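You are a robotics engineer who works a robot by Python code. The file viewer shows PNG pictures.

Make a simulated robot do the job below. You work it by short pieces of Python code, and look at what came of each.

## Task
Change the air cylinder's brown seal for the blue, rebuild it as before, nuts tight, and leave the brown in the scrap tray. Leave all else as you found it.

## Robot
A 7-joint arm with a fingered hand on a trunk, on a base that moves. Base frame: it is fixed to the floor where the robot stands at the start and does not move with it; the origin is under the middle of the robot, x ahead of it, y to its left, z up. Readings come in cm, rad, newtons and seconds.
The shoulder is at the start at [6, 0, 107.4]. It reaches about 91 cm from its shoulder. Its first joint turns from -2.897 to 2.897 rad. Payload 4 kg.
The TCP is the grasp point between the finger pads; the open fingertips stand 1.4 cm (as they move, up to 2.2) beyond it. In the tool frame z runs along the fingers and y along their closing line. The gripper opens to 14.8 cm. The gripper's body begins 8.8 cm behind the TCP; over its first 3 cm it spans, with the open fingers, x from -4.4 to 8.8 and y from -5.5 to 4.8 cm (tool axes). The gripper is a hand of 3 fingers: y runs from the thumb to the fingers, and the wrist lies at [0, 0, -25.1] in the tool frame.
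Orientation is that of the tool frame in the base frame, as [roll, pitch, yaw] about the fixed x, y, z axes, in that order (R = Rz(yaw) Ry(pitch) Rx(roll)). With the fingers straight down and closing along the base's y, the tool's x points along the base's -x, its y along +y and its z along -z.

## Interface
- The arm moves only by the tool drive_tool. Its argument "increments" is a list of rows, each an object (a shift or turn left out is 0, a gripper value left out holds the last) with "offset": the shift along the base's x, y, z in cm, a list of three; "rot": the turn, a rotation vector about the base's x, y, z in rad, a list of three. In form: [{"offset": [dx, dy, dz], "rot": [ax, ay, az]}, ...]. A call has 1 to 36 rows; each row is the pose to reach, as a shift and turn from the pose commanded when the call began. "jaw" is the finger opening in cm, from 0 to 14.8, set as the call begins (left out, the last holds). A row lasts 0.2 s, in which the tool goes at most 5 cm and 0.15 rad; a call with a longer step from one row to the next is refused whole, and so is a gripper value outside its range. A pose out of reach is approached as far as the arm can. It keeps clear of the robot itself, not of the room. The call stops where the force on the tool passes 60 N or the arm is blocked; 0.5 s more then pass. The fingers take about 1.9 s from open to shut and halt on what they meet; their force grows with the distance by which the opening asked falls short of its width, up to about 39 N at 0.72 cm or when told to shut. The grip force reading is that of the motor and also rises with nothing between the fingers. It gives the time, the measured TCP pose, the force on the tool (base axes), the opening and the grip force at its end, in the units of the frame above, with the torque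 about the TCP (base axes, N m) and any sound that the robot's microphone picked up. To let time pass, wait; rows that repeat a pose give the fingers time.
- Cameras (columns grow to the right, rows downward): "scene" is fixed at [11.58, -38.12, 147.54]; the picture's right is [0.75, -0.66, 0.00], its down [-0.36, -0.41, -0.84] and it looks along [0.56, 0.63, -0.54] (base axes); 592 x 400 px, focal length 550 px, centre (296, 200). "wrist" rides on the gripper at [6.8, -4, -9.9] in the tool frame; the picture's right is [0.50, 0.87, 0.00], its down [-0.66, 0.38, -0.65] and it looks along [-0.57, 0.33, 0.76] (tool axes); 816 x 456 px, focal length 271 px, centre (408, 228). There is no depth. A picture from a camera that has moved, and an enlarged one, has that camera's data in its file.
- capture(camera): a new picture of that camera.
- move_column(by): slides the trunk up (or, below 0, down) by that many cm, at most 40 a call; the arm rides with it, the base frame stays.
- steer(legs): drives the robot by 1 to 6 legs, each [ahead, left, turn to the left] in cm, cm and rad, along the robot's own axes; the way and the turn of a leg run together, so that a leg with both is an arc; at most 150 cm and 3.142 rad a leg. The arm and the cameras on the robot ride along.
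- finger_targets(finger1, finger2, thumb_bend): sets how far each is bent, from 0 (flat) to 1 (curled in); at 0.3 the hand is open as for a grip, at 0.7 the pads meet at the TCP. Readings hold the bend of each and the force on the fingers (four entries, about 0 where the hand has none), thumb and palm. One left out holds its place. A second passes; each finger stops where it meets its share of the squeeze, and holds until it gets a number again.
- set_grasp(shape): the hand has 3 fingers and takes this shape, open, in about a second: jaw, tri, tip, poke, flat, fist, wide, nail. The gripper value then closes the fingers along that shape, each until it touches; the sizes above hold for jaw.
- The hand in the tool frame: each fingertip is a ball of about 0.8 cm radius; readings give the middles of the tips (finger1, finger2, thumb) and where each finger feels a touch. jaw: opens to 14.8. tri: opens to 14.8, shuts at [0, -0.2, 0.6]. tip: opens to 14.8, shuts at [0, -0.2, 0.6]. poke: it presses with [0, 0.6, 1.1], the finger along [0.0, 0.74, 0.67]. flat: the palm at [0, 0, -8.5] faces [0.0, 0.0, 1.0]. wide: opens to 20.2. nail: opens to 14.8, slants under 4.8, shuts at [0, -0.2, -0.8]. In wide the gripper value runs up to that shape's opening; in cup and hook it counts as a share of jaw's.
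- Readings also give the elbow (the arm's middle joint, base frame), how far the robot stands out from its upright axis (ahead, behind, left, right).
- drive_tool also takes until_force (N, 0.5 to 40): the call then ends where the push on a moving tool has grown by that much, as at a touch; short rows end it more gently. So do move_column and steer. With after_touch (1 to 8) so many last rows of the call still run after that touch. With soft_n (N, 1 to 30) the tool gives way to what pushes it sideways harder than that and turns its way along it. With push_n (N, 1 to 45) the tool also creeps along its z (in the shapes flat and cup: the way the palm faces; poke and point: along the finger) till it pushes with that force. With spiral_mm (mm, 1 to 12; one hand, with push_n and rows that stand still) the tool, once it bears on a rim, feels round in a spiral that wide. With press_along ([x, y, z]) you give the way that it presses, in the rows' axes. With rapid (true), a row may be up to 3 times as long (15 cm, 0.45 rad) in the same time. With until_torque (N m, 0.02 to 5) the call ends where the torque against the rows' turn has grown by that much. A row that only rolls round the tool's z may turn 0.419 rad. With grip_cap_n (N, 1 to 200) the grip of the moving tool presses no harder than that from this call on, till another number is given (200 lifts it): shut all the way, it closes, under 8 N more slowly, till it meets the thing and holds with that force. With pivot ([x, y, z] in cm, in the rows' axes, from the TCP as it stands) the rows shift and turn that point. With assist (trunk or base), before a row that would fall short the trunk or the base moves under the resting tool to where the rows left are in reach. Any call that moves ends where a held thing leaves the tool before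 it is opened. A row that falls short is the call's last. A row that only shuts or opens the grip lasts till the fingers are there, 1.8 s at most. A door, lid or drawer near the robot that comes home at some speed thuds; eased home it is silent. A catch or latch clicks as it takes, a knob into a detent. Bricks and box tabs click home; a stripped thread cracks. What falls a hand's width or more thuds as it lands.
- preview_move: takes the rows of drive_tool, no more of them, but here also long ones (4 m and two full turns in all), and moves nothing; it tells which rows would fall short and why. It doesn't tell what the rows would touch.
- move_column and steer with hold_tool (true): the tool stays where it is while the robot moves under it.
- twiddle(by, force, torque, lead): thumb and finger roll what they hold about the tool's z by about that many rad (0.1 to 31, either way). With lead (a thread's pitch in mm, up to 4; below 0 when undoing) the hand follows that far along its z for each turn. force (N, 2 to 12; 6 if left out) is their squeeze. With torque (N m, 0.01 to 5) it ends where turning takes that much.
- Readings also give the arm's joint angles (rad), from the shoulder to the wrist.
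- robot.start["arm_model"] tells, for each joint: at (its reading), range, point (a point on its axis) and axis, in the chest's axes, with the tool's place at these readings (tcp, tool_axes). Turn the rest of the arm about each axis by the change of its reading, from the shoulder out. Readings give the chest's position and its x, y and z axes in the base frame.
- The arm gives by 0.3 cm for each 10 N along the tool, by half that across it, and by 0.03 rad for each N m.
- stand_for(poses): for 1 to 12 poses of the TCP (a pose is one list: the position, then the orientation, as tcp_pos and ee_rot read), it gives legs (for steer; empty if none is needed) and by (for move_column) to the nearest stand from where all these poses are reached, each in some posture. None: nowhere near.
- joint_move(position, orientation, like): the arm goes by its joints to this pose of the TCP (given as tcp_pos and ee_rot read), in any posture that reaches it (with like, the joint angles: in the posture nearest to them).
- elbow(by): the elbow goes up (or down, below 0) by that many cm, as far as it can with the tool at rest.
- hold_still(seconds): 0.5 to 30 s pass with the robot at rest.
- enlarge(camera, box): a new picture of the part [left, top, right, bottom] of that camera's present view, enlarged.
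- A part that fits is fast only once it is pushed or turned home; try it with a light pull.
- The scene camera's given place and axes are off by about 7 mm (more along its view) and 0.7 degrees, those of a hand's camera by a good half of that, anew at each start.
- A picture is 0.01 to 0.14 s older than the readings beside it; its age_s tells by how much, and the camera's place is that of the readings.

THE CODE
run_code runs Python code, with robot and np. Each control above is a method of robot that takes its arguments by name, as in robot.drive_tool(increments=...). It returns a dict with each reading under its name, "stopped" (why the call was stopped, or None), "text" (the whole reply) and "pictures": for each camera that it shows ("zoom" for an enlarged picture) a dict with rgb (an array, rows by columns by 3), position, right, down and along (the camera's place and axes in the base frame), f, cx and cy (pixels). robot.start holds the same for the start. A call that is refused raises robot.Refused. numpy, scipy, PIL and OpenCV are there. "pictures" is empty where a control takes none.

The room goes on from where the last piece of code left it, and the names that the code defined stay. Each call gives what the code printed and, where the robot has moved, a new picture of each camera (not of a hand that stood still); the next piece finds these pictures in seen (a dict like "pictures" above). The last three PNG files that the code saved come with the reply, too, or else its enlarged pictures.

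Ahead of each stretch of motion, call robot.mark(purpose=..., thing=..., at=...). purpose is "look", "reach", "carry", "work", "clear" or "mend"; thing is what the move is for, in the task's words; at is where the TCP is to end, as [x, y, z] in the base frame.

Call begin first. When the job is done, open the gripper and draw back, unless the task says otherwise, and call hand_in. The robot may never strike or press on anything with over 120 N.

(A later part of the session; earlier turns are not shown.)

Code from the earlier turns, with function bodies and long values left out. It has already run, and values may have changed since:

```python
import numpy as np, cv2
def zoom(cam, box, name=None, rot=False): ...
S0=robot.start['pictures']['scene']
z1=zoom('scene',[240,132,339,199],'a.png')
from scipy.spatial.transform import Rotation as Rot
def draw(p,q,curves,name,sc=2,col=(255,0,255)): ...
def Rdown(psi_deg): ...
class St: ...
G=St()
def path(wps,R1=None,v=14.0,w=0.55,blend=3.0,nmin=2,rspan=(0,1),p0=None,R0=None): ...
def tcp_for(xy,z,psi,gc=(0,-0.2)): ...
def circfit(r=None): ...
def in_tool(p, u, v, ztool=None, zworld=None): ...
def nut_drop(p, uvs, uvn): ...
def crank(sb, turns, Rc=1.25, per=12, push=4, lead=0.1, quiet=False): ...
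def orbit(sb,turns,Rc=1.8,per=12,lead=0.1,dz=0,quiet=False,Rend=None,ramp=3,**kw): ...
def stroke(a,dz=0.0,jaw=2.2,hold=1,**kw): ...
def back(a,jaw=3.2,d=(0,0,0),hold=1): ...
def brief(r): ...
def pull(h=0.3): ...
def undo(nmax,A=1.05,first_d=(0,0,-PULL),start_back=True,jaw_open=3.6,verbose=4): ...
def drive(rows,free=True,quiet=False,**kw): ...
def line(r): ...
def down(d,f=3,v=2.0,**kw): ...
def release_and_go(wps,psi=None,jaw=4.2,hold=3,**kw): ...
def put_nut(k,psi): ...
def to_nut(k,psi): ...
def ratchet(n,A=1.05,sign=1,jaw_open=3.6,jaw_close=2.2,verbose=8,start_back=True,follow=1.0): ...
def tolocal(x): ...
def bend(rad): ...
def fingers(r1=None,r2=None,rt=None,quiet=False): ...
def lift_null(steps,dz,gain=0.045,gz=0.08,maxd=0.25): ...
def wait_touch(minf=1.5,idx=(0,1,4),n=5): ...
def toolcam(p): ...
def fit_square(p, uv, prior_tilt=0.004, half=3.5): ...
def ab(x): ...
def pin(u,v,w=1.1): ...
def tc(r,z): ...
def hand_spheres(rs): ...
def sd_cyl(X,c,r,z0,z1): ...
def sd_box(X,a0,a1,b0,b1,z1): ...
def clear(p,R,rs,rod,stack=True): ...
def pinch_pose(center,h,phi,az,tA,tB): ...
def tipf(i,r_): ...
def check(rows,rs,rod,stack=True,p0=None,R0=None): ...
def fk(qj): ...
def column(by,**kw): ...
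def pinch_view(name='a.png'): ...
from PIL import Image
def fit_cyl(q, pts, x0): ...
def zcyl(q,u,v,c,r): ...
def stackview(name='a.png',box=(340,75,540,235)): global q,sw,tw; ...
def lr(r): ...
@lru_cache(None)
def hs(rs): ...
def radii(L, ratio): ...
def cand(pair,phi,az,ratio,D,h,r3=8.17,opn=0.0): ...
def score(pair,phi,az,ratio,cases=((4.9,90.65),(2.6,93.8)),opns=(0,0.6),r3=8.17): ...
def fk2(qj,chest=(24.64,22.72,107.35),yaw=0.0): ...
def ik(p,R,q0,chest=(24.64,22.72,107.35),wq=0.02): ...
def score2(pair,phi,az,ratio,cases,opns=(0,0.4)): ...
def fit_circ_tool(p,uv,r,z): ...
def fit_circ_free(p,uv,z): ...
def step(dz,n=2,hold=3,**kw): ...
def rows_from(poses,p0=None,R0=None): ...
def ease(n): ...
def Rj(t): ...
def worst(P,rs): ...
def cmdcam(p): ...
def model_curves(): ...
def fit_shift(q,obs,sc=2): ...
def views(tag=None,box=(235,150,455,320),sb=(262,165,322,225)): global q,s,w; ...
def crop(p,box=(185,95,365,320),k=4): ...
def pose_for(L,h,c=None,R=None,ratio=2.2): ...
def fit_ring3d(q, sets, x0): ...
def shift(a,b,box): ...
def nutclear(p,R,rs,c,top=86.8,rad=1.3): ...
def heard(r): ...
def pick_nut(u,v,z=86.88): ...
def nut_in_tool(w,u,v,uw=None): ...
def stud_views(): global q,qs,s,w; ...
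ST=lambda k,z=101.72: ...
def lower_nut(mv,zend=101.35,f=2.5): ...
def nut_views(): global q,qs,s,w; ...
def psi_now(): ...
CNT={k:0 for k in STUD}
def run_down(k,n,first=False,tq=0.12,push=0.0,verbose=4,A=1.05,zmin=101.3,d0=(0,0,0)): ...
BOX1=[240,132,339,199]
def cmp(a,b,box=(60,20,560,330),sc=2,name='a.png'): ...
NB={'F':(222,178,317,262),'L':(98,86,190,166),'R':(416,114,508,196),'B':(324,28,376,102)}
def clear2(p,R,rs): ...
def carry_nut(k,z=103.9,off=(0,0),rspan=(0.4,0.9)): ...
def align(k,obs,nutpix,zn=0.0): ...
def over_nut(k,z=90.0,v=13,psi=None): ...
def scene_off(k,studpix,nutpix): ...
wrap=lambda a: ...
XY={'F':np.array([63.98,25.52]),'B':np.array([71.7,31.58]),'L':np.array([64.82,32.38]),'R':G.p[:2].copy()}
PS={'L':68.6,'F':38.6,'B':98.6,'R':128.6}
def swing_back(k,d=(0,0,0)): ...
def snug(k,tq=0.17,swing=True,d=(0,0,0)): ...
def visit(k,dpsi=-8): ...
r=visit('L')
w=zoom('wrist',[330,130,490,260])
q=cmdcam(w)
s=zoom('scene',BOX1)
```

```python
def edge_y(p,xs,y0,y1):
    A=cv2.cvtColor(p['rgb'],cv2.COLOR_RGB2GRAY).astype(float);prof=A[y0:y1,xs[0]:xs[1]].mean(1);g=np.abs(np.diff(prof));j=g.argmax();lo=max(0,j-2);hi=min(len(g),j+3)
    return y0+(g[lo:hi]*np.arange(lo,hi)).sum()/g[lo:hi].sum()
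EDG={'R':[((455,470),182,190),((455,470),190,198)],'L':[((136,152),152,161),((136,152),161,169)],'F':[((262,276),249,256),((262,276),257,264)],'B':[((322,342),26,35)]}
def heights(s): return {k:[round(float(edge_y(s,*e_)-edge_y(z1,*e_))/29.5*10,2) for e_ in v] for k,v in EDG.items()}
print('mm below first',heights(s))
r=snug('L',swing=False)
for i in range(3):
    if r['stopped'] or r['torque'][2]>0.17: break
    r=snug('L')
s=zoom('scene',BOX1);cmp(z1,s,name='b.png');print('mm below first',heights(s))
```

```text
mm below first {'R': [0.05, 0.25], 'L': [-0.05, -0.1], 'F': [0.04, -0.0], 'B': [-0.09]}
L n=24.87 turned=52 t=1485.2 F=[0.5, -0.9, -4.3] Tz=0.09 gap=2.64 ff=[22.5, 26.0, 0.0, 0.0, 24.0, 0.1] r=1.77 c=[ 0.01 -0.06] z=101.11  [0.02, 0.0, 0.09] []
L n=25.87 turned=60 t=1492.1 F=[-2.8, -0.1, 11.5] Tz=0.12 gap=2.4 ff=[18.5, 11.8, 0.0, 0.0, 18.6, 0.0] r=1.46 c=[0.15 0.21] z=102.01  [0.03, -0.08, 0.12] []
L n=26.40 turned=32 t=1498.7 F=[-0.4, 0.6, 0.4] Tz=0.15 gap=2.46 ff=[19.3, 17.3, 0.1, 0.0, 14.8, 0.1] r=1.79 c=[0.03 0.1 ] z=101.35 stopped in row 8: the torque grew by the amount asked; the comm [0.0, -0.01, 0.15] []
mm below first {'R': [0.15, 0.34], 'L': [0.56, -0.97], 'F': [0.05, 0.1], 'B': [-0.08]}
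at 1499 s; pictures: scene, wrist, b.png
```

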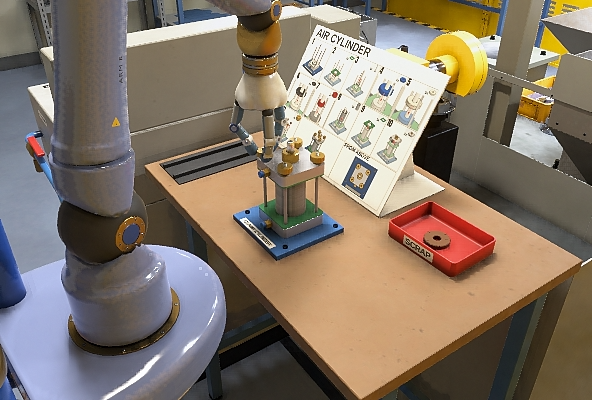

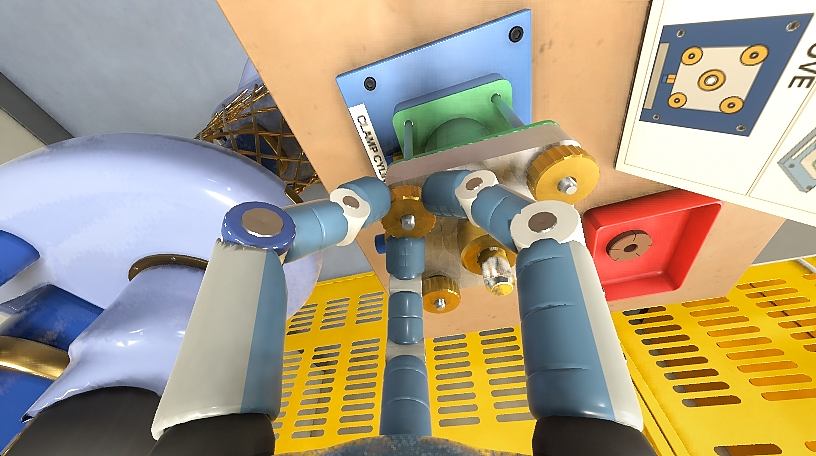

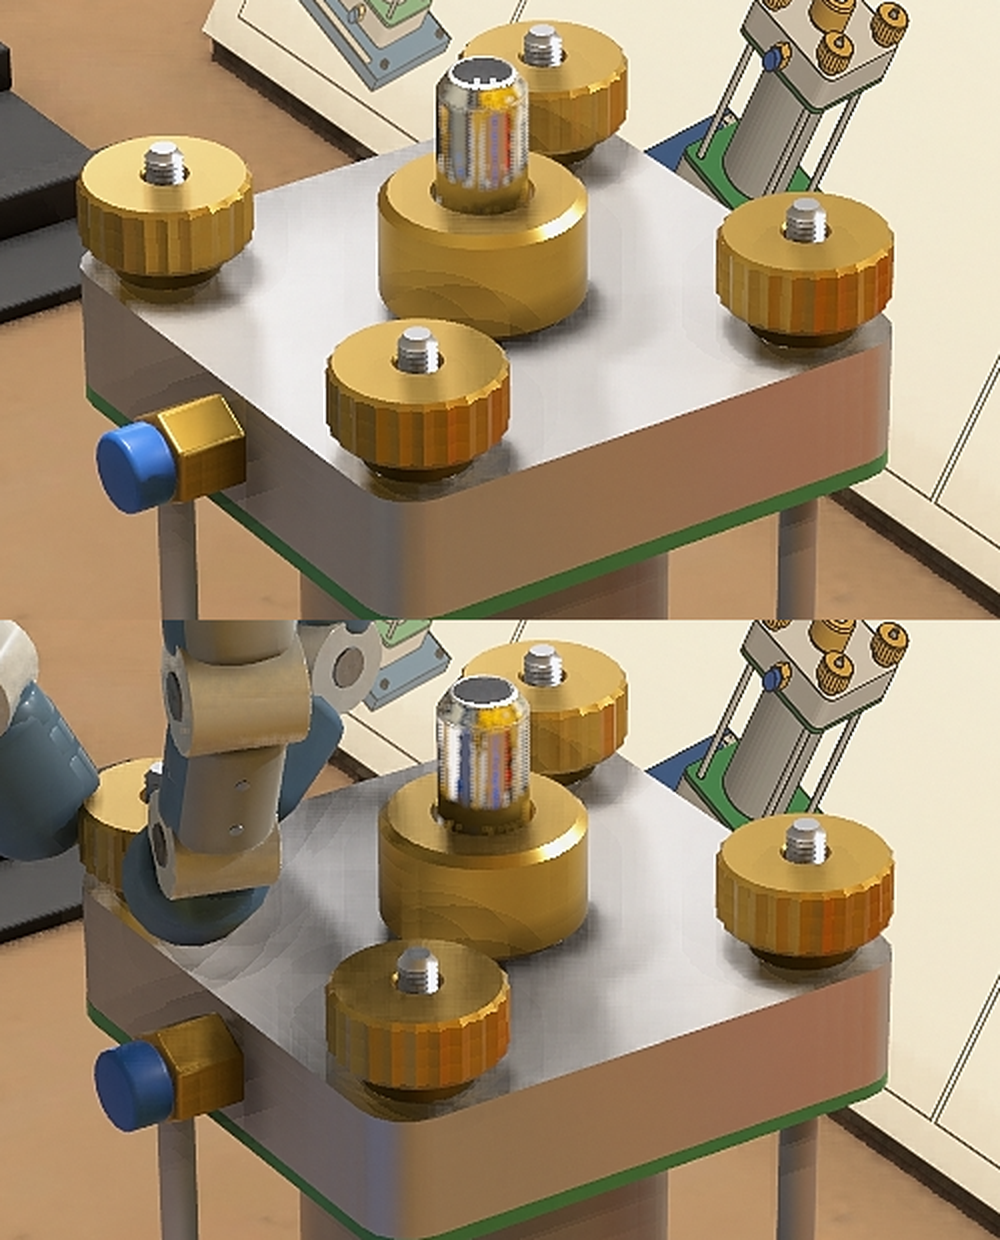

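```python
def snug(k,tq=0.17,swing=True,d=(0,0,0),jaw=2.25):
    if swing: r=swing_back(k,d)
    p0=psi_now();A=np.radians(60+wrap(p0-PS[k]));n=int(np.ceil(A/0.15))
    rows=[dict(offset=[0,0,0])]*1+[dict(rot=[0,0,float(-A*(i+1)/n)]) for i in range(n)]
    r=drive(rows,free=False,quiet=True,jaw=jaw,until_torque=tq)
    dpsi=wrap(p0-psi_now());CNT[k]+=dpsi/60
    print(k,f'n={CNT[k]:.2f} turned={dpsi:.0f}',brief(r)[:175],r['torque'],heard(r));return r
def tighten(k,nmax=4):
    r=snug(k,swing=False)
    for i in range(nmax-1):
        if r['stopped'] or r['torque'][2]>0.17 or r['tcp_pos'][2]>101.7: break
        r=snug(k)
    return r
r=visit('F')
s=zoom('scene',BOX1);print('mm below first',heights(s))
r=tighten('F')
w=zoom('wrist',[330,130,490,260]);q=cmdcam(w);draw(w,q,[],'a.png',2)
s=zoom('scene',BOX1);cmp(z1,s,name='b.png');print('mm below first',heights(s))
```

```text
{'rod': (1.08, 'f0l1'), 'cyl': (0.25, 'f0l2'), 'boss': (0.47, 'f0l2'), 'port': (0.56, 'f2l2'), 'ties': (1.37, 'f1l2')}
t=1501.7 F=[-0.5, -0.4, 0.0] Tz=0.0 gap=3.45 ff=[0.1, 0.0, 0.1, 0.1, 0.0, 0.1] r=2.52 c=[-0.03 -0.14] z=101.22  1.121 [ 63.88  25.42 101.28]
mm below first {'R': [0.0, 0.27], 'L': [0.5, -0.42], 'F': [-0.48, -0.77], 'B': [-0.06]}
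F n=26.86 turned=52 t=1505.0 F=[-1.3, 2.6, -2.3] Tz=0.02 gap=2.51 ff=[10.1, 9.2, 0.0, 0.0, 9.8, 0.0] r=1.83 c=[0.1  0.01] z=101.13  [0.06, 0.0, 0.02] []
F n=27.86 turned=60 t=1510.8 F=[-1.1, 0.7, -0.2] Tz=0.13 gap=2.73 ff=[22.6, 18.2, 0.0, 0.0, 23.4, 0.0] r=1.74 c=[ 0.15 -0.03] z=101.09 stopped in row 8: the torque grew by the amount asked; the c [0.05, -0.03, 0.13] []
mm below first {'R': [0.14, 0.33], 'L': [-0.89, 0.23], 'F': [0.05, 0.2], 'B': [-0.08]}
at 1511 s; pictures: scene, wrist, a.png, b.png
```

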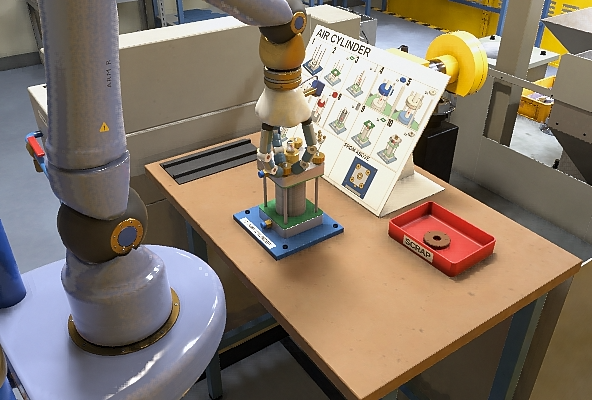

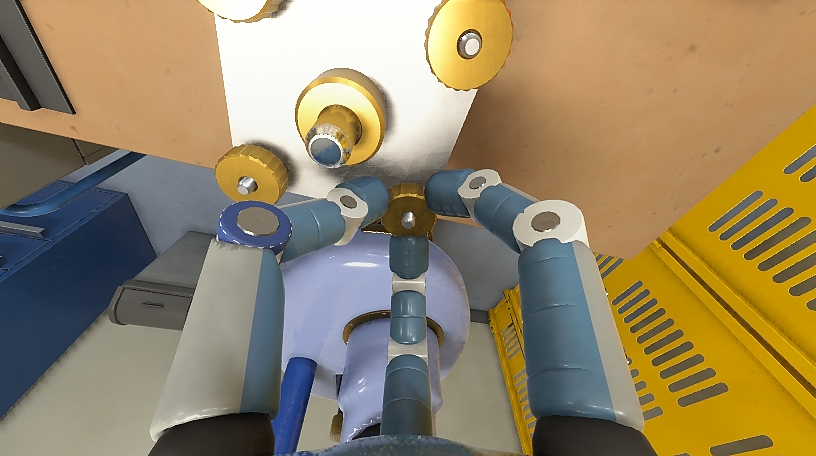

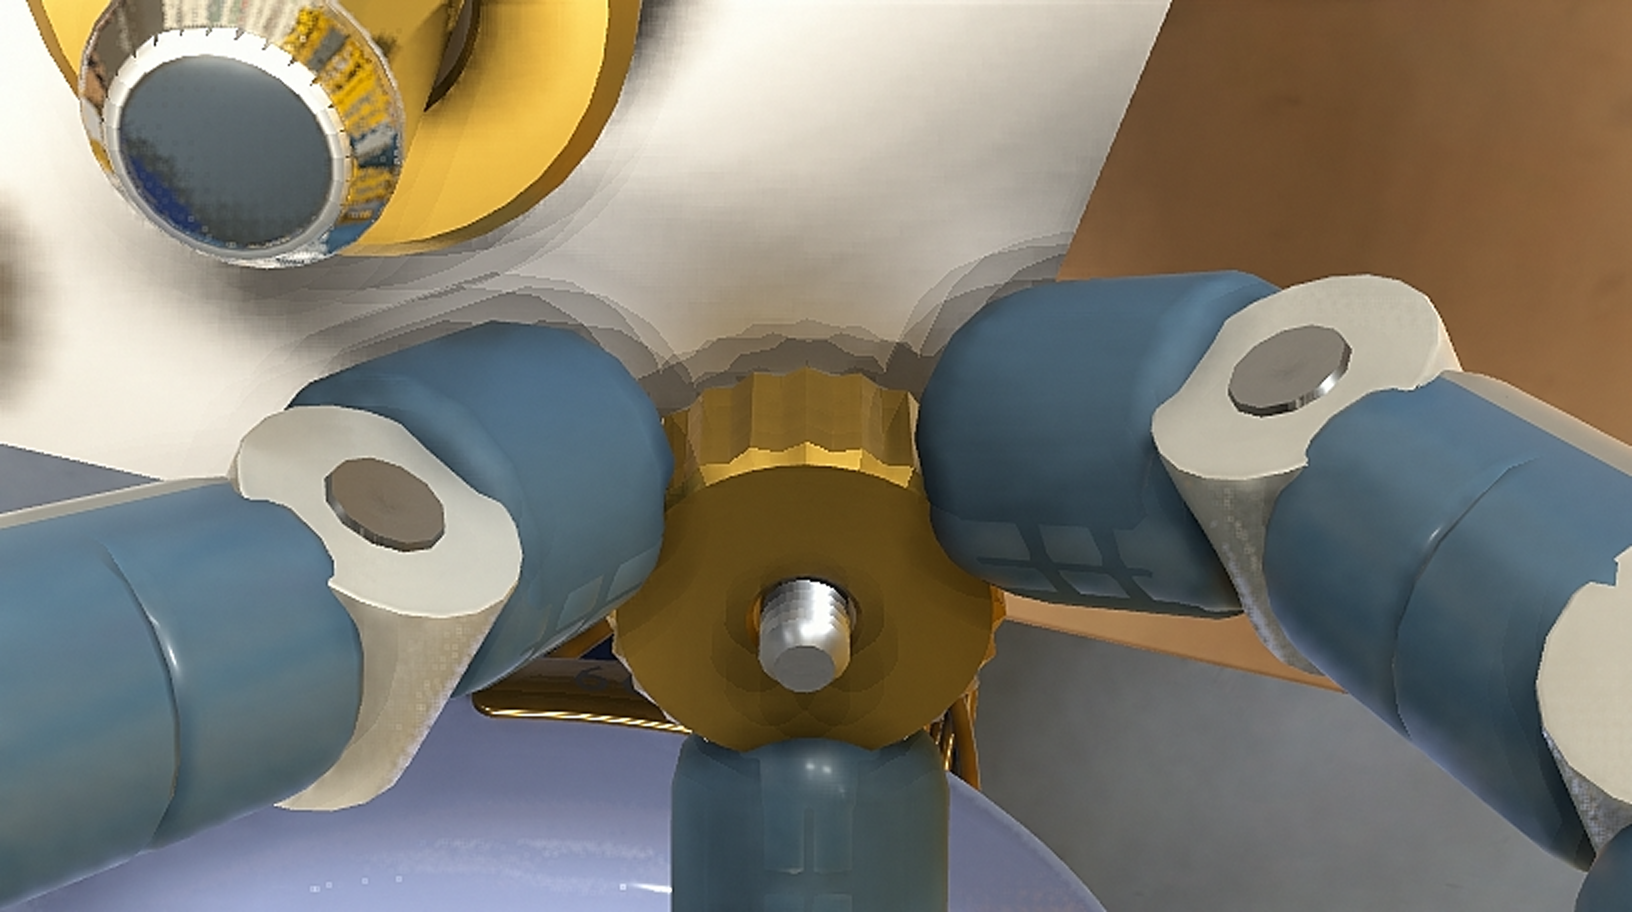

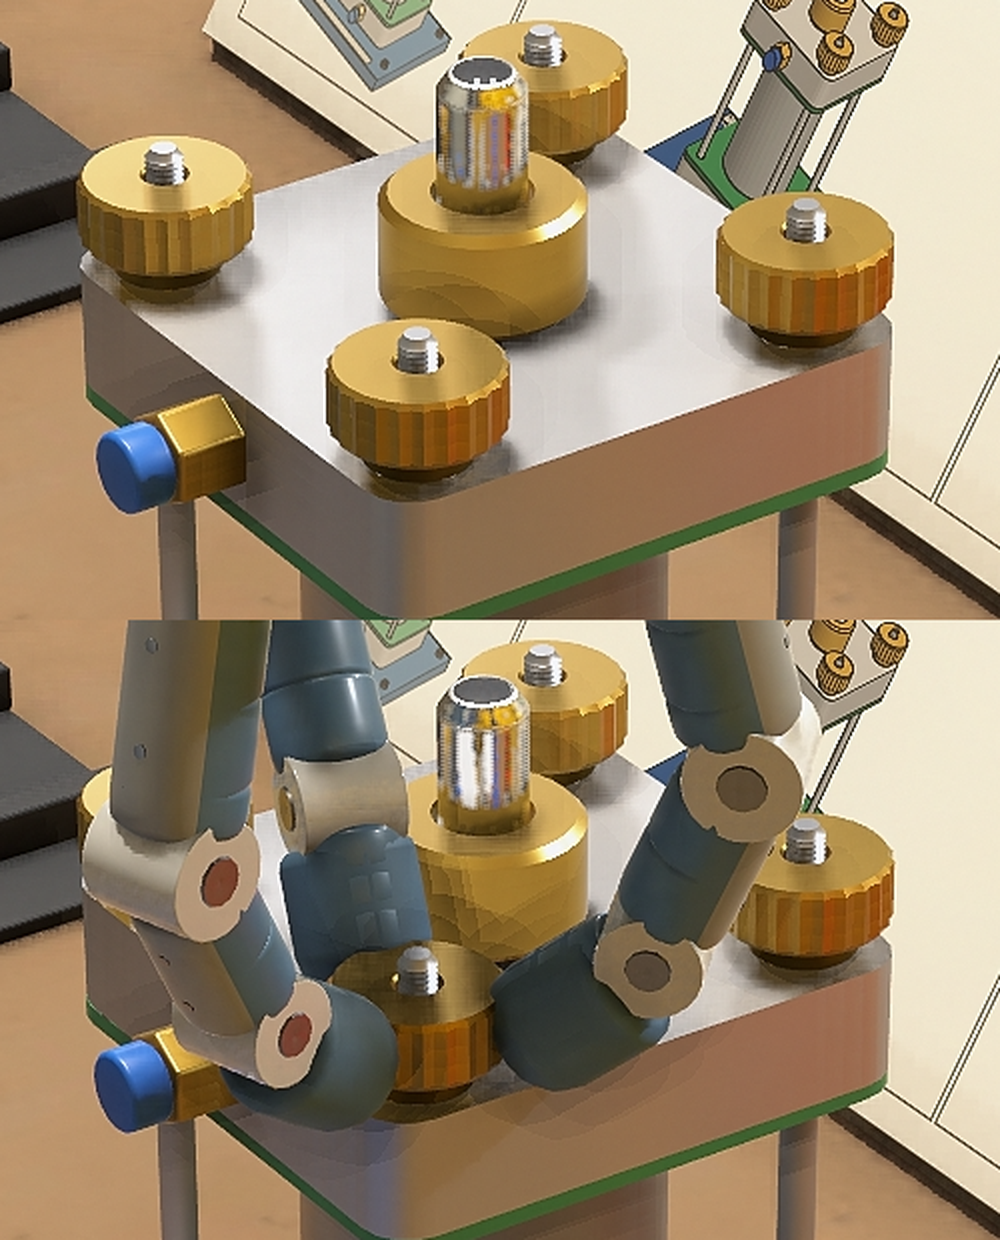

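```python
import inspect
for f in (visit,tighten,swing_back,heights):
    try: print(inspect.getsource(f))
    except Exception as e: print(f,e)
print(G.p, XY, PS, CNT)
```

```text
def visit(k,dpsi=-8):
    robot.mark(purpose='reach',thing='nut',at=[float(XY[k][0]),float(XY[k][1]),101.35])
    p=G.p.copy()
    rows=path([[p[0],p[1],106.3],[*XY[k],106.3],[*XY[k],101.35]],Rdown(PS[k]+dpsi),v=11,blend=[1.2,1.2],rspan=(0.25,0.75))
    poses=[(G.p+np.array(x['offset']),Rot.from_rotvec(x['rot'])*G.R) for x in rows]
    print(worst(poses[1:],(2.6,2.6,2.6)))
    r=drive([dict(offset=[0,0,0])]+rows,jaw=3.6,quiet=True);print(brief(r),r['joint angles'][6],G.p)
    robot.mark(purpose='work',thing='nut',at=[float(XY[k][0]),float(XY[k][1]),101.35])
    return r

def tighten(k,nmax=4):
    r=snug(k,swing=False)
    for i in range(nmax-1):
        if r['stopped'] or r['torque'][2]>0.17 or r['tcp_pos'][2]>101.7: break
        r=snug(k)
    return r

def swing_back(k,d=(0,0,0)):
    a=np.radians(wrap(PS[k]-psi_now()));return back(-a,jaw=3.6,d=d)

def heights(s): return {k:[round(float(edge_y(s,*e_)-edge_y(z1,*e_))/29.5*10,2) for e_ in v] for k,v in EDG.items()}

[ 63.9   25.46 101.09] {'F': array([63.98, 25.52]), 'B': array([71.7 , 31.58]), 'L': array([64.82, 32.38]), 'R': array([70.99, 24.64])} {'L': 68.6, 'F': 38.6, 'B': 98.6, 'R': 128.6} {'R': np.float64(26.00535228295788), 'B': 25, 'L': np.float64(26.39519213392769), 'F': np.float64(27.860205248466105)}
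at 1511 s; pictures: none, as the robot has not moved
```

```python
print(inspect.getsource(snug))
r=visit('B'); r=tighten('B')
print(brief(r), r['torque'], r['stopped'])
s=zoom('scene',BOX1); print(heights(s))
```

```text
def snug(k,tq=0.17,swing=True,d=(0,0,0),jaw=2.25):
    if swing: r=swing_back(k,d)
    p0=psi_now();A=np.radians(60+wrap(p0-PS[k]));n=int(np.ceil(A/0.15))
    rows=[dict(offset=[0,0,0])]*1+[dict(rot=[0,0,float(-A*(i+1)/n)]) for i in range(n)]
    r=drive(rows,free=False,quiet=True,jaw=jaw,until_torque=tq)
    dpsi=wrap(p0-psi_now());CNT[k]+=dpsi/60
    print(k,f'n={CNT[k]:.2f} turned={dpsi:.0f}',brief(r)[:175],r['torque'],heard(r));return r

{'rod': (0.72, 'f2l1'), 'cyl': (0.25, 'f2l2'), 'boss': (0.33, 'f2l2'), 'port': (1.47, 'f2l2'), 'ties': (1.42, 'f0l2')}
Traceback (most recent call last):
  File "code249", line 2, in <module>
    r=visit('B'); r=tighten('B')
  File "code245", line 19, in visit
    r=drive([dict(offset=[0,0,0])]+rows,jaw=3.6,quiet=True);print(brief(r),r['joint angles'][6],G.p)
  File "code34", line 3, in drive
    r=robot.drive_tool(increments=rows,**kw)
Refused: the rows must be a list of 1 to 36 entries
at 1511 s; pictures: none, as the robot has not moved
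```

```python
def visit(k,dpsi=-8,v=11):
    robot.mark(purpose='reach',thing='nut',at=[float(XY[k][0]),float(XY[k][1]),101.35])
    p=G.p.copy()
    while True:
        rows=path([[p[0],p[1],106.3],[*XY[k],106.3],[*XY[k],101.35]],Rdown(PS[k]+dpsi),v=v,blend=[1.2,1.2],rspan=(0.25,0.75))
        if len(rows)<=35 or v>20: break
        v+=1
    print(len(rows),v)
    poses=[(G.p+np.array(x['offset']),Rot.from_rotvec(x['rot'])*G.R) for x in rows]
    print(worst(poses[1:],(2.6,2.6,2.6)))
    return rows
rows=visit('B')
for x in rows: print(np.round(x['offset'],2),np.round(x['rot'],2))
```

```text
36 21
{'rod': (0.72, 'f2l1'), 'cyl': (0.25, 'f2l2'), 'boss': (0.33, 'f2l2'), 'port': (1.47, 'f2l2'), 'ties': (1.42, 'f0l2')}
[0.   0.   0.21] [-0.  0.  0.]
[0.   0.   0.48] [-0.  0.  0.]
[0.  0.  0.8] [-0.  0.  0.]
[0.   0.   1.17] [-0.  0.  0.]
[0.   0.   1.59] [-0.  0.  0.]
[0.   0.   2.04] [-0.  0.  0.]
[0.   0.   2.53] [-0.  0.  0.]
[0.   0.   3.06] [-0.  0.  0.]
[0.   0.   3.62] [-0.  0.  0.]
[0.01 0.01 4.21] [-0.  0.  0.]
[0.16 0.13 4.79] [-0.    0.    0.01]
[0.56 0.44 5.14] [-0.    0.    0.14]
[1.08 0.84 5.21] [-0.    0.    0.27]
[1.6  1.26 5.21] [-0.    0.    0.41]
[2.14 1.68 5.21] [-0.    0.    0.55]
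[2.69 2.11 5.21] [-0.    0.    0.69]
[3.24 2.54 5.21] [-0.    0.    0.83]
[3.8  2.98 5.21] [-0.    0.    0.98]
[4.35 3.41 5.21] [-0.    0.    1.12]
[4.9  3.85 5.21] [-0.    0.    1.26]
[5.45 4.28 5.21] [-0.   0.   1.4]
[5.99 4.7  5.21] [-0.    0.    1.54]
[6.52 5.12 5.21] [-0.    0.    1.68]
[7.04 5.52 5.19] [-0.    0.    1.81]
[7.5  5.88 4.97] [-0.    0.    1.94]
[7.75 6.08 4.47] [-0.    0.    1.95]
[7.8  6.12 3.88] [-0.    0.    1.95]
[7.8  6.12 3.32] [-0.    0.    1.95]
[7.8  6.12 2.79] [-0.    0.    1.95]
[7.8  6.12 2.3 ] [-0.    0.    1.95]
[7.8  6.12 1.85] [-0.    0.    1.95]
[7.8  6.12 1.43] [-0.    0.    1.95]
[7.8  6.12 1.06] [-0.    0.    1.95]
[7.8  6.12 0.74] [-0.    0.    1.95]
[7.8  6.12 0.47] [-0.    0.    1.95]
[7.8  6.12 0.26] [-0.    0.    1.95]
at 1511 s; pictures: none, as the robot has not moved
```

```python
p=G.p.copy();k='B'
for rs in [(0.23,0.78),(0.22,0.78),(0.2,0.8)]:
    rows=path([[p[0],p[1],106.3],[*XY[k],106.3],[*XY[k],101.35]],Rdown(PS[k]-8),v=11,blend=[1.2,1.2],rspan=rs)
    poses=[(G.p+np.array(x['offset']),Rot.from_rotvec(x['rot'])*G.R) for x in rows]
    print(rs,len(rows),worst(poses[1:],(2.6,2.6,2.6)), worst(poses[7:-6],(2.6,2.6,2.6)))
print(robot.preview_move(increments=rows)['text'])
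```

```text
(0.23, 0.78) 33 {'rod': (0.72, 'f2l1'), 'cyl': (0.25, 'f2l2'), 'boss': (0.34, 'f2l2'), 'port': (1.5, 'f2l2'), 'ties': (1.42, 'f0l2')} {'rod': (1.46, 'f2l2'), 'cyl': (2.56, 'f2l2'), 'boss': (1.67, 'f2l2'), 'ties': (1.83, 'f1l2')}
(0.22, 0.78) 32 {'rod': (0.72, 'f2l1'), 'cyl': (0.25, 'f2l2'), 'boss': (0.35, 'f2l2'), 'port': (1.52, 'f2l2'), 'ties': (1.42, 'f0l2')} {'rod': (1.54, 'f2l2'), 'cyl': (2.66, 'f2l2'), 'boss': (1.74, 'f2l2'), 'ties': (1.89, 'f1l2')}
(0.2, 0.8) 30 {'rod': (0.72, 'f2l1'), 'cyl': (0.25, 'f2l2'), 'boss': (0.37, 'f2l2'), 'port': (1.55, 'f2l2'), 'ties': (1.42, 'f0l2')} {'rod': (1.61, 'f2l2'), 'cyl': (2.89, 'f2l2'), 'boss': (1.92, 'f2l2'), 'ties': (2.02, 'f1l2')}
every row is in reach
fingertips at the last pose, as now bent (base frame): [[72.5, 33.3, 100.9], [72.6, 30.3, 101.1], [69.9, 31.6, 101.0]]
at 1511 s; pictures: scene, wrist
```

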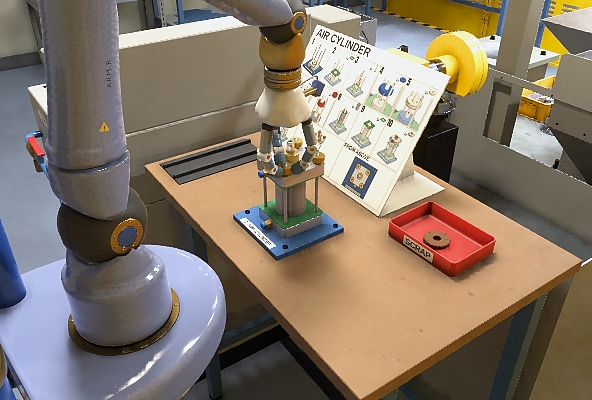

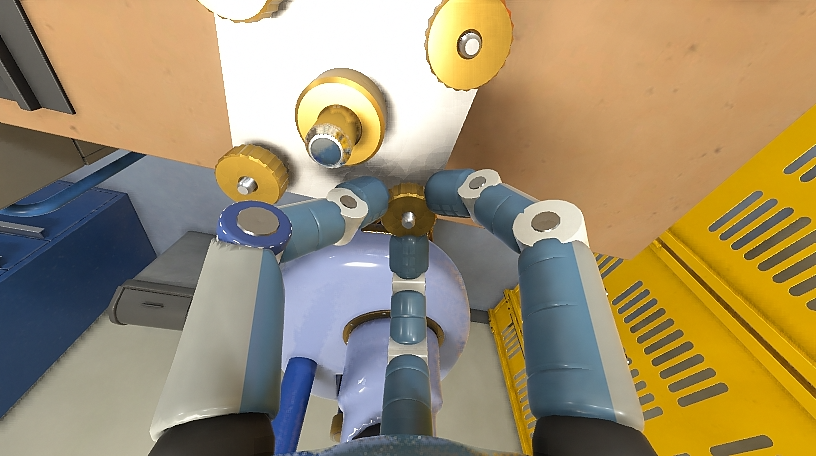

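```python
def visit(k,dpsi=-8):
    robot.mark(purpose='reach',thing='nut',at=[float(XY[k][0]),float(XY[k][1]),101.35])
    p=G.p.copy()
    rows=path([[p[0],p[1],106.3],[*XY[k],106.3],[*XY[k],101.35]],Rdown(PS[k]+dpsi),v=11,blend=[1.2,1.2],rspan=(0.22,0.78))
    poses=[(G.p+np.array(x['offset']),Rot.from_rotvec(x['rot'])*G.R) for x in rows]
    print(len(rows),worst(poses[1:],(2.6,2.6,2.6)))
    r=drive([dict(offset=[0,0,0])]+rows,jaw=3.6,quiet=True);print(brief(r),r['joint angles'][6],G.p)
    robot.mark(purpose='work',thing='nut',at=[float(XY[k][0]),float(XY[k][1]),101.35])
    return r
r=visit('B')
if not r['stopped']:
    r=tighten('B')
print(brief(r), r['torque'], r['stopped'])
s=zoom('scene',BOX1); print(heights(s))
```

```text
32 {'rod': (0.72, 'f2l1'), 'cyl': (0.25, 'f2l2'), 'boss': (0.35, 'f2l2'), 'port': (1.52, 'f2l2'), 'ties': (1.42, 'f0l2')}
t=1518.5 F=[-0.2, -0.2, -0.8] Tz=0.03 gap=3.64 ff=[0.0, 0.0, 0.0, 0.0, 0.1, 0.0] r=2.58 c=[ 0.01 -0.09] z=101.29  0.229 [ 71.62  31.55 101.32]
B n=25.86 turned=52 t=1521.2 F=[-0.1, 0.9, -0.2] Tz=0.01 gap=2.49 ff=[11.2, 10.6, 0.0, 0.0, 9.6, 0.1] r=1.76 c=[0.09 0.15] z=101.44  [0.04, 0.0, 0.01] []
B n=26.87 turned=60 t=1526.2 F=[1.3, 2.3, 0.0] Tz=0.16 gap=2.57 ff=[13.3, 15.4, 0.0, 0.0, 14.3, 0.0] r=1.77 c=[ 0.03 -0.02] z=101.34  [-0.01, 0.05, 0.16] []
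B n=27.59 turned=44 t=1530.5 F=[-0.1, 0.8, 0.1] Tz=0.1 gap=2.47 ff=[4.6, 4.4, 0.1, 0.0, 5.5, 0.0] r=1.87 c=[0.03 0.08] z=101.43 stopped in row 7: the torque grew by the amount asked; the commande [-0.02, 0.01, 0.1] []
t=1530.5 F=[-0.1, 0.8, 0.1] Tz=0.1 gap=2.47 ff=[4.6, 4.4, 0.1, 0.0, 5.5, 0.0] r=1.87 c=[0.03 0.08] z=101.43 stopped in row 7: the torque grew by the amount asked; the commanded pose is now the measured one [-0.02, 0.01, 0.1] stopped in row 7: the torque grew by the amount asked; the commanded pose is now the measured one
{'R': [0.13, 0.35], 'L': [0.34, 0.12], 'F': [0.01, 0.17], 'B': [0.59]}
at 1531 s; pictures: scene, wrist, 1312_zoom.png
```

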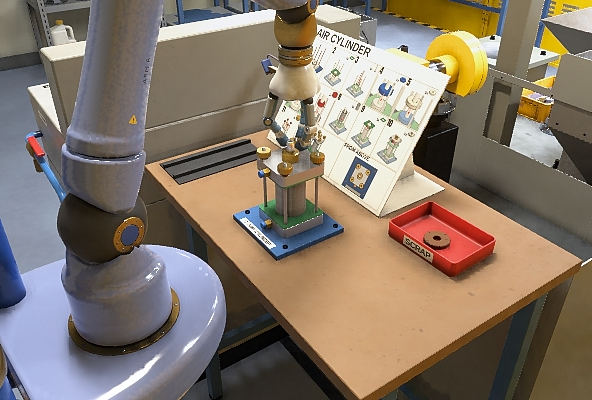

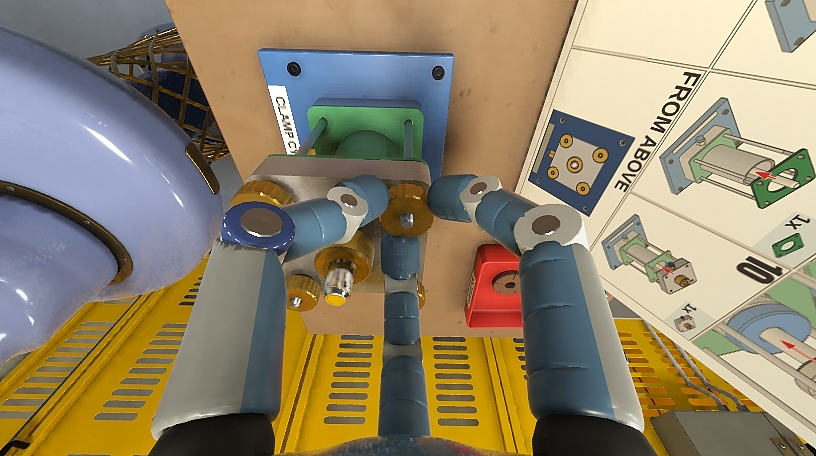

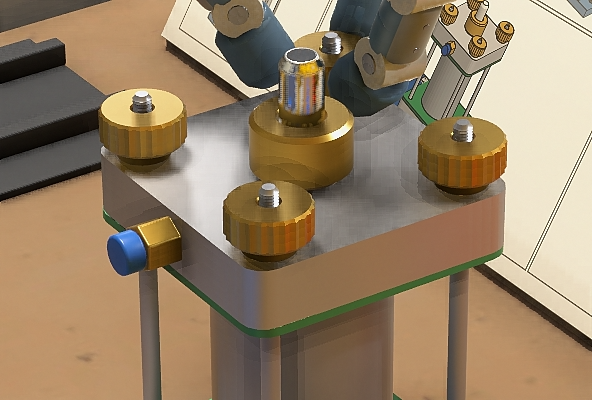

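```python
k='R';p=G.p.copy()
rows=path([[p[0],p[1],106.3],[*XY[k],106.3],[*XY[k],101.35]],Rdown(PS[k]-8),v=11,blend=[1.2,1.2],rspan=(0.22,0.78))
poses=[(G.p+np.array(x['offset']),Rot.from_rotvec(x['rot'])*G.R) for x in rows]
w=worst(poses[1:],(2.6,2.6,2.6));print(len(rows),w,psi_now())
pv=robot.preview_move(increments=rows)['text'];print(pv)
if len(rows)<=35 and min(v[0] for v in w.values())>0.15 and 'every row' in pv:
    r=visit('R')
    if not r['stopped']:
        r=tighten('R',nmax=3)
    print(brief(r), r['torque'], r['stopped'])
    s=zoom('scene',BOX1); print(heights(s))
```

```text
19 {'rod': (1.3, 'f0l1'), 'cyl': (0.25, 'f0l2'), 'boss': (0.67, 'f0l2'), 'ties': (1.36, 'f1l2')} 55.00394833255904
every row is in reach
fingertips at the last pose, as now bent (base frame): [[71.3, 26.5, 100.8], [72.4, 23.4, 100.8], [69.4, 23.7, 100.8]]
19 {'rod': (1.3, 'f0l1'), 'cyl': (0.25, 'f0l2'), 'boss': (0.67, 'f0l2'), 'ties': (1.36, 'f1l2')}
t=1535.8 F=[0.5, 0.6, 0.2] Tz=-0.01 gap=3.55 ff=[0.0, 0.0, 0.0, 0.1, 0.0, 0.0] r=2.54 c=[-0.04  0.06] z=101.3  -0.471 [ 70.95  24.64 101.32]
R n=26.64 turned=38 t=1538.3 F=[1.2, 1.7, 0.1] Tz=0.18 gap=2.59 ff=[17.4, 20.0, 0.0, 0.0, 17.3, 0.1] r=1.77 c=[-0.09 -0.03] z=101.36 stopped in row 7: the torque grew by the amount asked; the com [-0.01, 0.02, 0.18] []
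t=1538.3 F=[1.2, 1.7, 0.1] Tz=0.18 gap=2.59 ff=[17.4, 20.0, 0.0, 0.0, 17.3, 0.1] r=1.77 c=[-0.09 -0.03] z=101.36 stopped in row 7: the torque grew by the amount asked; the commanded pose is now the measured one [-0.01, 0.02, 0.18] stopped in row 7: the torque grew by the amount asked; the commanded pose is now the measured one
{'R': [0.31, 0.39], 'L': [0.35, 0.12], 'F': [0.01, 0.15], 'B': [1.01]}
at 1538 s; pictures: scene, wrist, 1317_zoom.png
```

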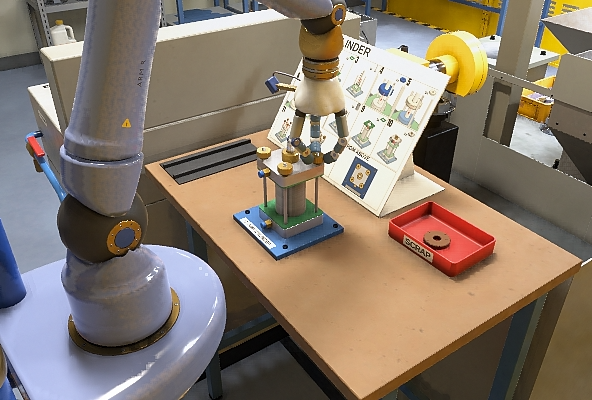

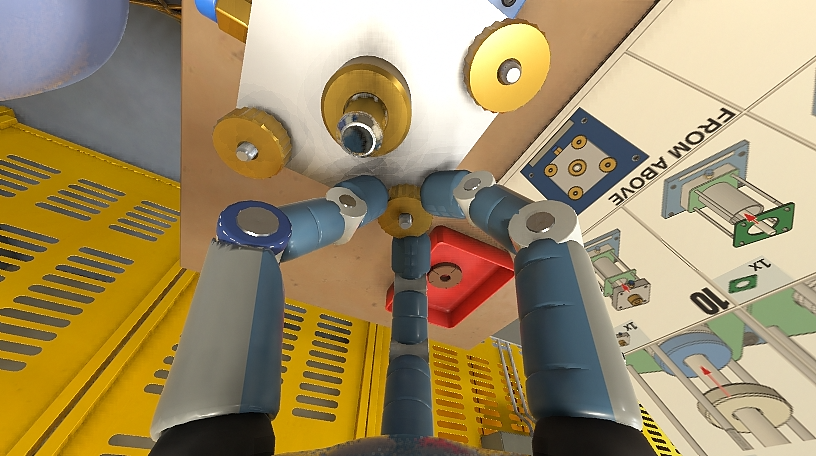

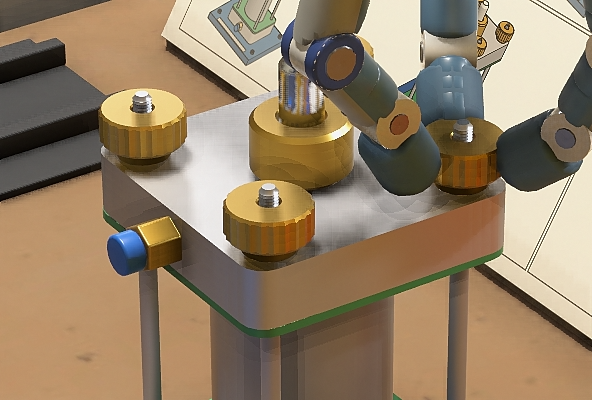

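```python
print(EDG)
cmp(z1,s,name='b.png')
```

```text
{'R': [((455, 470), 182, 190), ((455, 470), 190, 198)], 'L': [((136, 152), 152, 161), ((136, 152), 161, 169)], 'F': [((262, 276), 249, 256), ((262, 276), 257, 264)], 'B': [((322, 342), 26, 35)]}
at 1538 s; pictures: b.png
```

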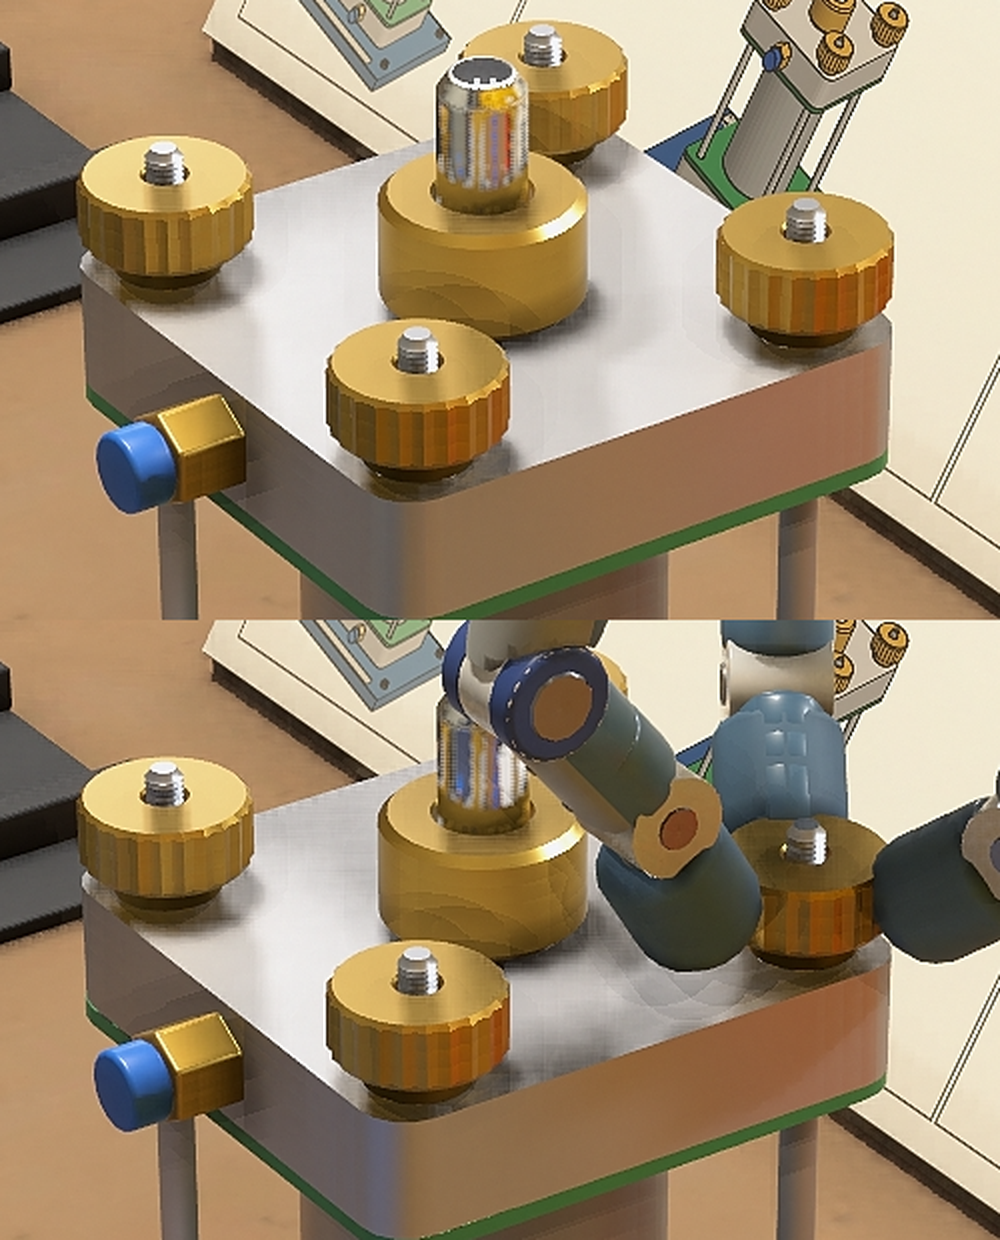

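```python
def yel(p):
    A=p['rgb'].astype(float);return (A[...,0]-A[...,2])/(A.sum(2)+1)
def shift(a,b,box,fn):
    x0,y0,x1,y1=box
    A=cv2.GaussianBlur(fn(a).astype(np.float32),(0,0),0.8);B=cv2.GaussianBlur(fn(b).astype(np.float32),(0,0),0.8)
    best=None
    for dy in np.arange(-2,2.01,0.05):
        for dx in np.arange(-2,2.01,0.1):
            W=cv2.warpAffine(B,np.float32([[1,0,x0+dx],[0,1,y0+dy]]),(x1-x0,y1-y0),flags=cv2.INTER_CUBIC|cv2.WARP_INVERSE_MAP)
            T=A[y0:y1,x0:x1];c=np.corrcoef(W.ravel(),T.ravel())[0,1]
            if best is None or c>best[0]: best=(round(c,4),round(dx,2),round(dy,2))
    return best
gray=lambda p:cv2.cvtColor(p['rgb'],cv2.COLOR_RGB2GRAY)
for t in range(2):
    s=zoom('scene',BOX1)
    print('F top',shift(z1,s,(222,176,258,198),yel),'F whole',shift(z1,s,(218,176,320,255),yel),'F stud',shift(z1,s,(258,181,280,194),yel))
    print('L top',shift(z1,s,(135,84,190,104),yel),'L whole',shift(z1,s,(125,84,192,160),yel),'L stud',shift(z1,s,(131,89,153,102),yel))
    print('cap F corner gasket',shift(z1,s,(235,310,300,345),lambda p:p['rgb'][...,1].astype(float)-p['rgb'][...,0]),'R corner',shift(z1,s,(470,240,510,270),lambda p:p['rgb'][...,1].astype(float)-p['rgb'][...,0]),'L corner',shift(z1,s,(98,205,112,228),lambda p:p['rgb'][...,1].astype(float)-p['rgb'][...,0]))
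    print('bg',shift(z1,s,(0,30,100,90),gray))
```

```text
F top (np.float64(0.9992), np.float64(0.2), np.float64(0.7)) F whole (np.float64(0.9771), np.float64(0.3), np.float64(0.85)) F stud (np.float64(0.9967), np.float64(-0.1), np.float64(0.0))
L top (np.float64(0.9971), np.float64(-0.1), np.float64(0.3)) L whole (np.float64(0.9796), np.float64(0.0), np.float64(0.7)) L stud (np.float64(0.9965), np.float64(-0.1), np.float64(0.1))
cap F corner gasket (np.float64(0.9892), np.float64(-1.8), np.float64(-0.4)) R corner (np.float64(0.9886), np.float64(-0.5), np.float64(0.9)) L corner (np.float64(0.9786), np.float64(-0.2), np.float64(-1.85))
bg (np.float64(0.9999), np.float64(0.0), np.float64(0.0))
F top (np.float64(0.9992), np.float64(0.2), np.float64(0.65)) F whole (np.float64(0.9773), np.float64(0.3), np.float64(0.85)) F stud (np.float64(0.9963), np.float64(-0.1), np.float64(-0.05))
L top (np.float64(0.9972), np.float64(-0.1), np.float64(0.3)) L whole (np.float64(0.9797), np.float64(0.0), np.float64(0.7)) L stud (np.float64(0.997), np.float64(-0.1), np.float64(0.1))
cap F corner gasket (np.float64(0.9892), np.float64(-1.8), np.float64(-0.4)) R corner (np.float64(0.9888), np.float64(-0.3), np.float64(0.85)) L corner (np.float64(0.9805), np.float64(-0.1), np.float64(-1.75))
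bg (np.float64(0.9999), np.float64(0.0), np.float64(0.0))
at 1538 s; pictures: 1319_zoom.png, 1320_zoom.png
```

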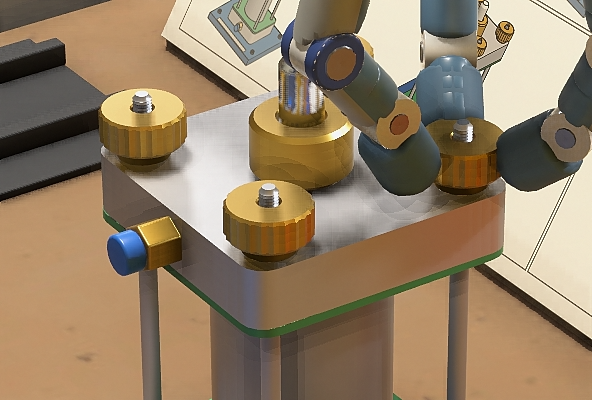

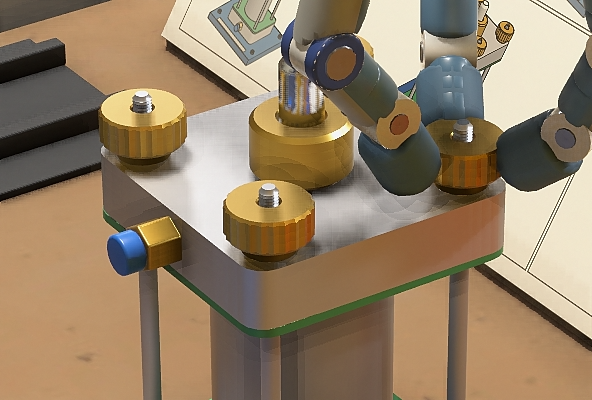

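```python
p=G.p.copy();end=[58.0,20.0,117.0]
rows1=path([[p[0],p[1],107.0]],v=11)
rows2=path([[p[0]-1,p[1]-0.5,111.0],end],v=16,p0=np.array([p[0],p[1],107.0]),blend=3.0)
allrows=rows1+[dict(offset=[x['offset'][0],x['offset'][1],x['offset'][2]+107.0-p[2]]) for x in rows2]
pv=robot.preview_move(increments=allrows)['text'];print(pv,psi_now())
if 'every row' in pv:
    robot.mark(purpose='clear',thing='air cylinder',at=end)
    r=drive([dict(offset=[0,0,0])]+rows1,jaw=3.6,quiet=True);print(brief(r),heard(r))
    if not r['stopped']:
        r=drive(rows2,jaw=10.0,quiet=True);print(brief(r),heard(r),r['tcp_pos'])
s=zoom('scene',BOX1);print(heights(s));cmp(z1,s,name='b.png')
sc=robot.capture(camera='scene')['pictures']['scene']
s0=S0['scene'] if 'scene' in S0 else S0
im=np.vstack([s0['rgb'][100:400,120:592],sc['rgb'][100:400,120:592]])
Image.fromarray(im).resize((im.shape[1]*2,im.shape[0]*2),Image.LANCZOS).save('c.png')
```

```text
every row is in reach
fingertips at the last pose, as now bent (base frame): [[59.0, 21.5, 116.4], [58.9, 18.4, 116.5], [56.3, 20.2, 116.4]] 82.56321827835161
t=1540.4 F=[0.3, 0.2, 1.2] Tz=0.0 gap=3.7 ff=[0.1, 0.0, 0.0, 0.1, 0.1, 0.0] r=2.62 c=[-0.05 -0.03] z=106.98  []
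t=1542.0 F=[0.3, 0.3, 0.6] Tz=0.03 gap=9.94 ff=[0.0, 0.1, 0.0, 0.0, 0.0, 0.0] r=5.82 c=[ 0.02 -0.02] z=117.11  [] [57.86, 19.78, 117.11]
{'R': [0.02, 0.28], 'L': [0.13, 0.11], 'F': [0.06, 0.15], 'B': [0.2]}
at 1542 s; pictures: scene, wrist, b.png, c.png
```

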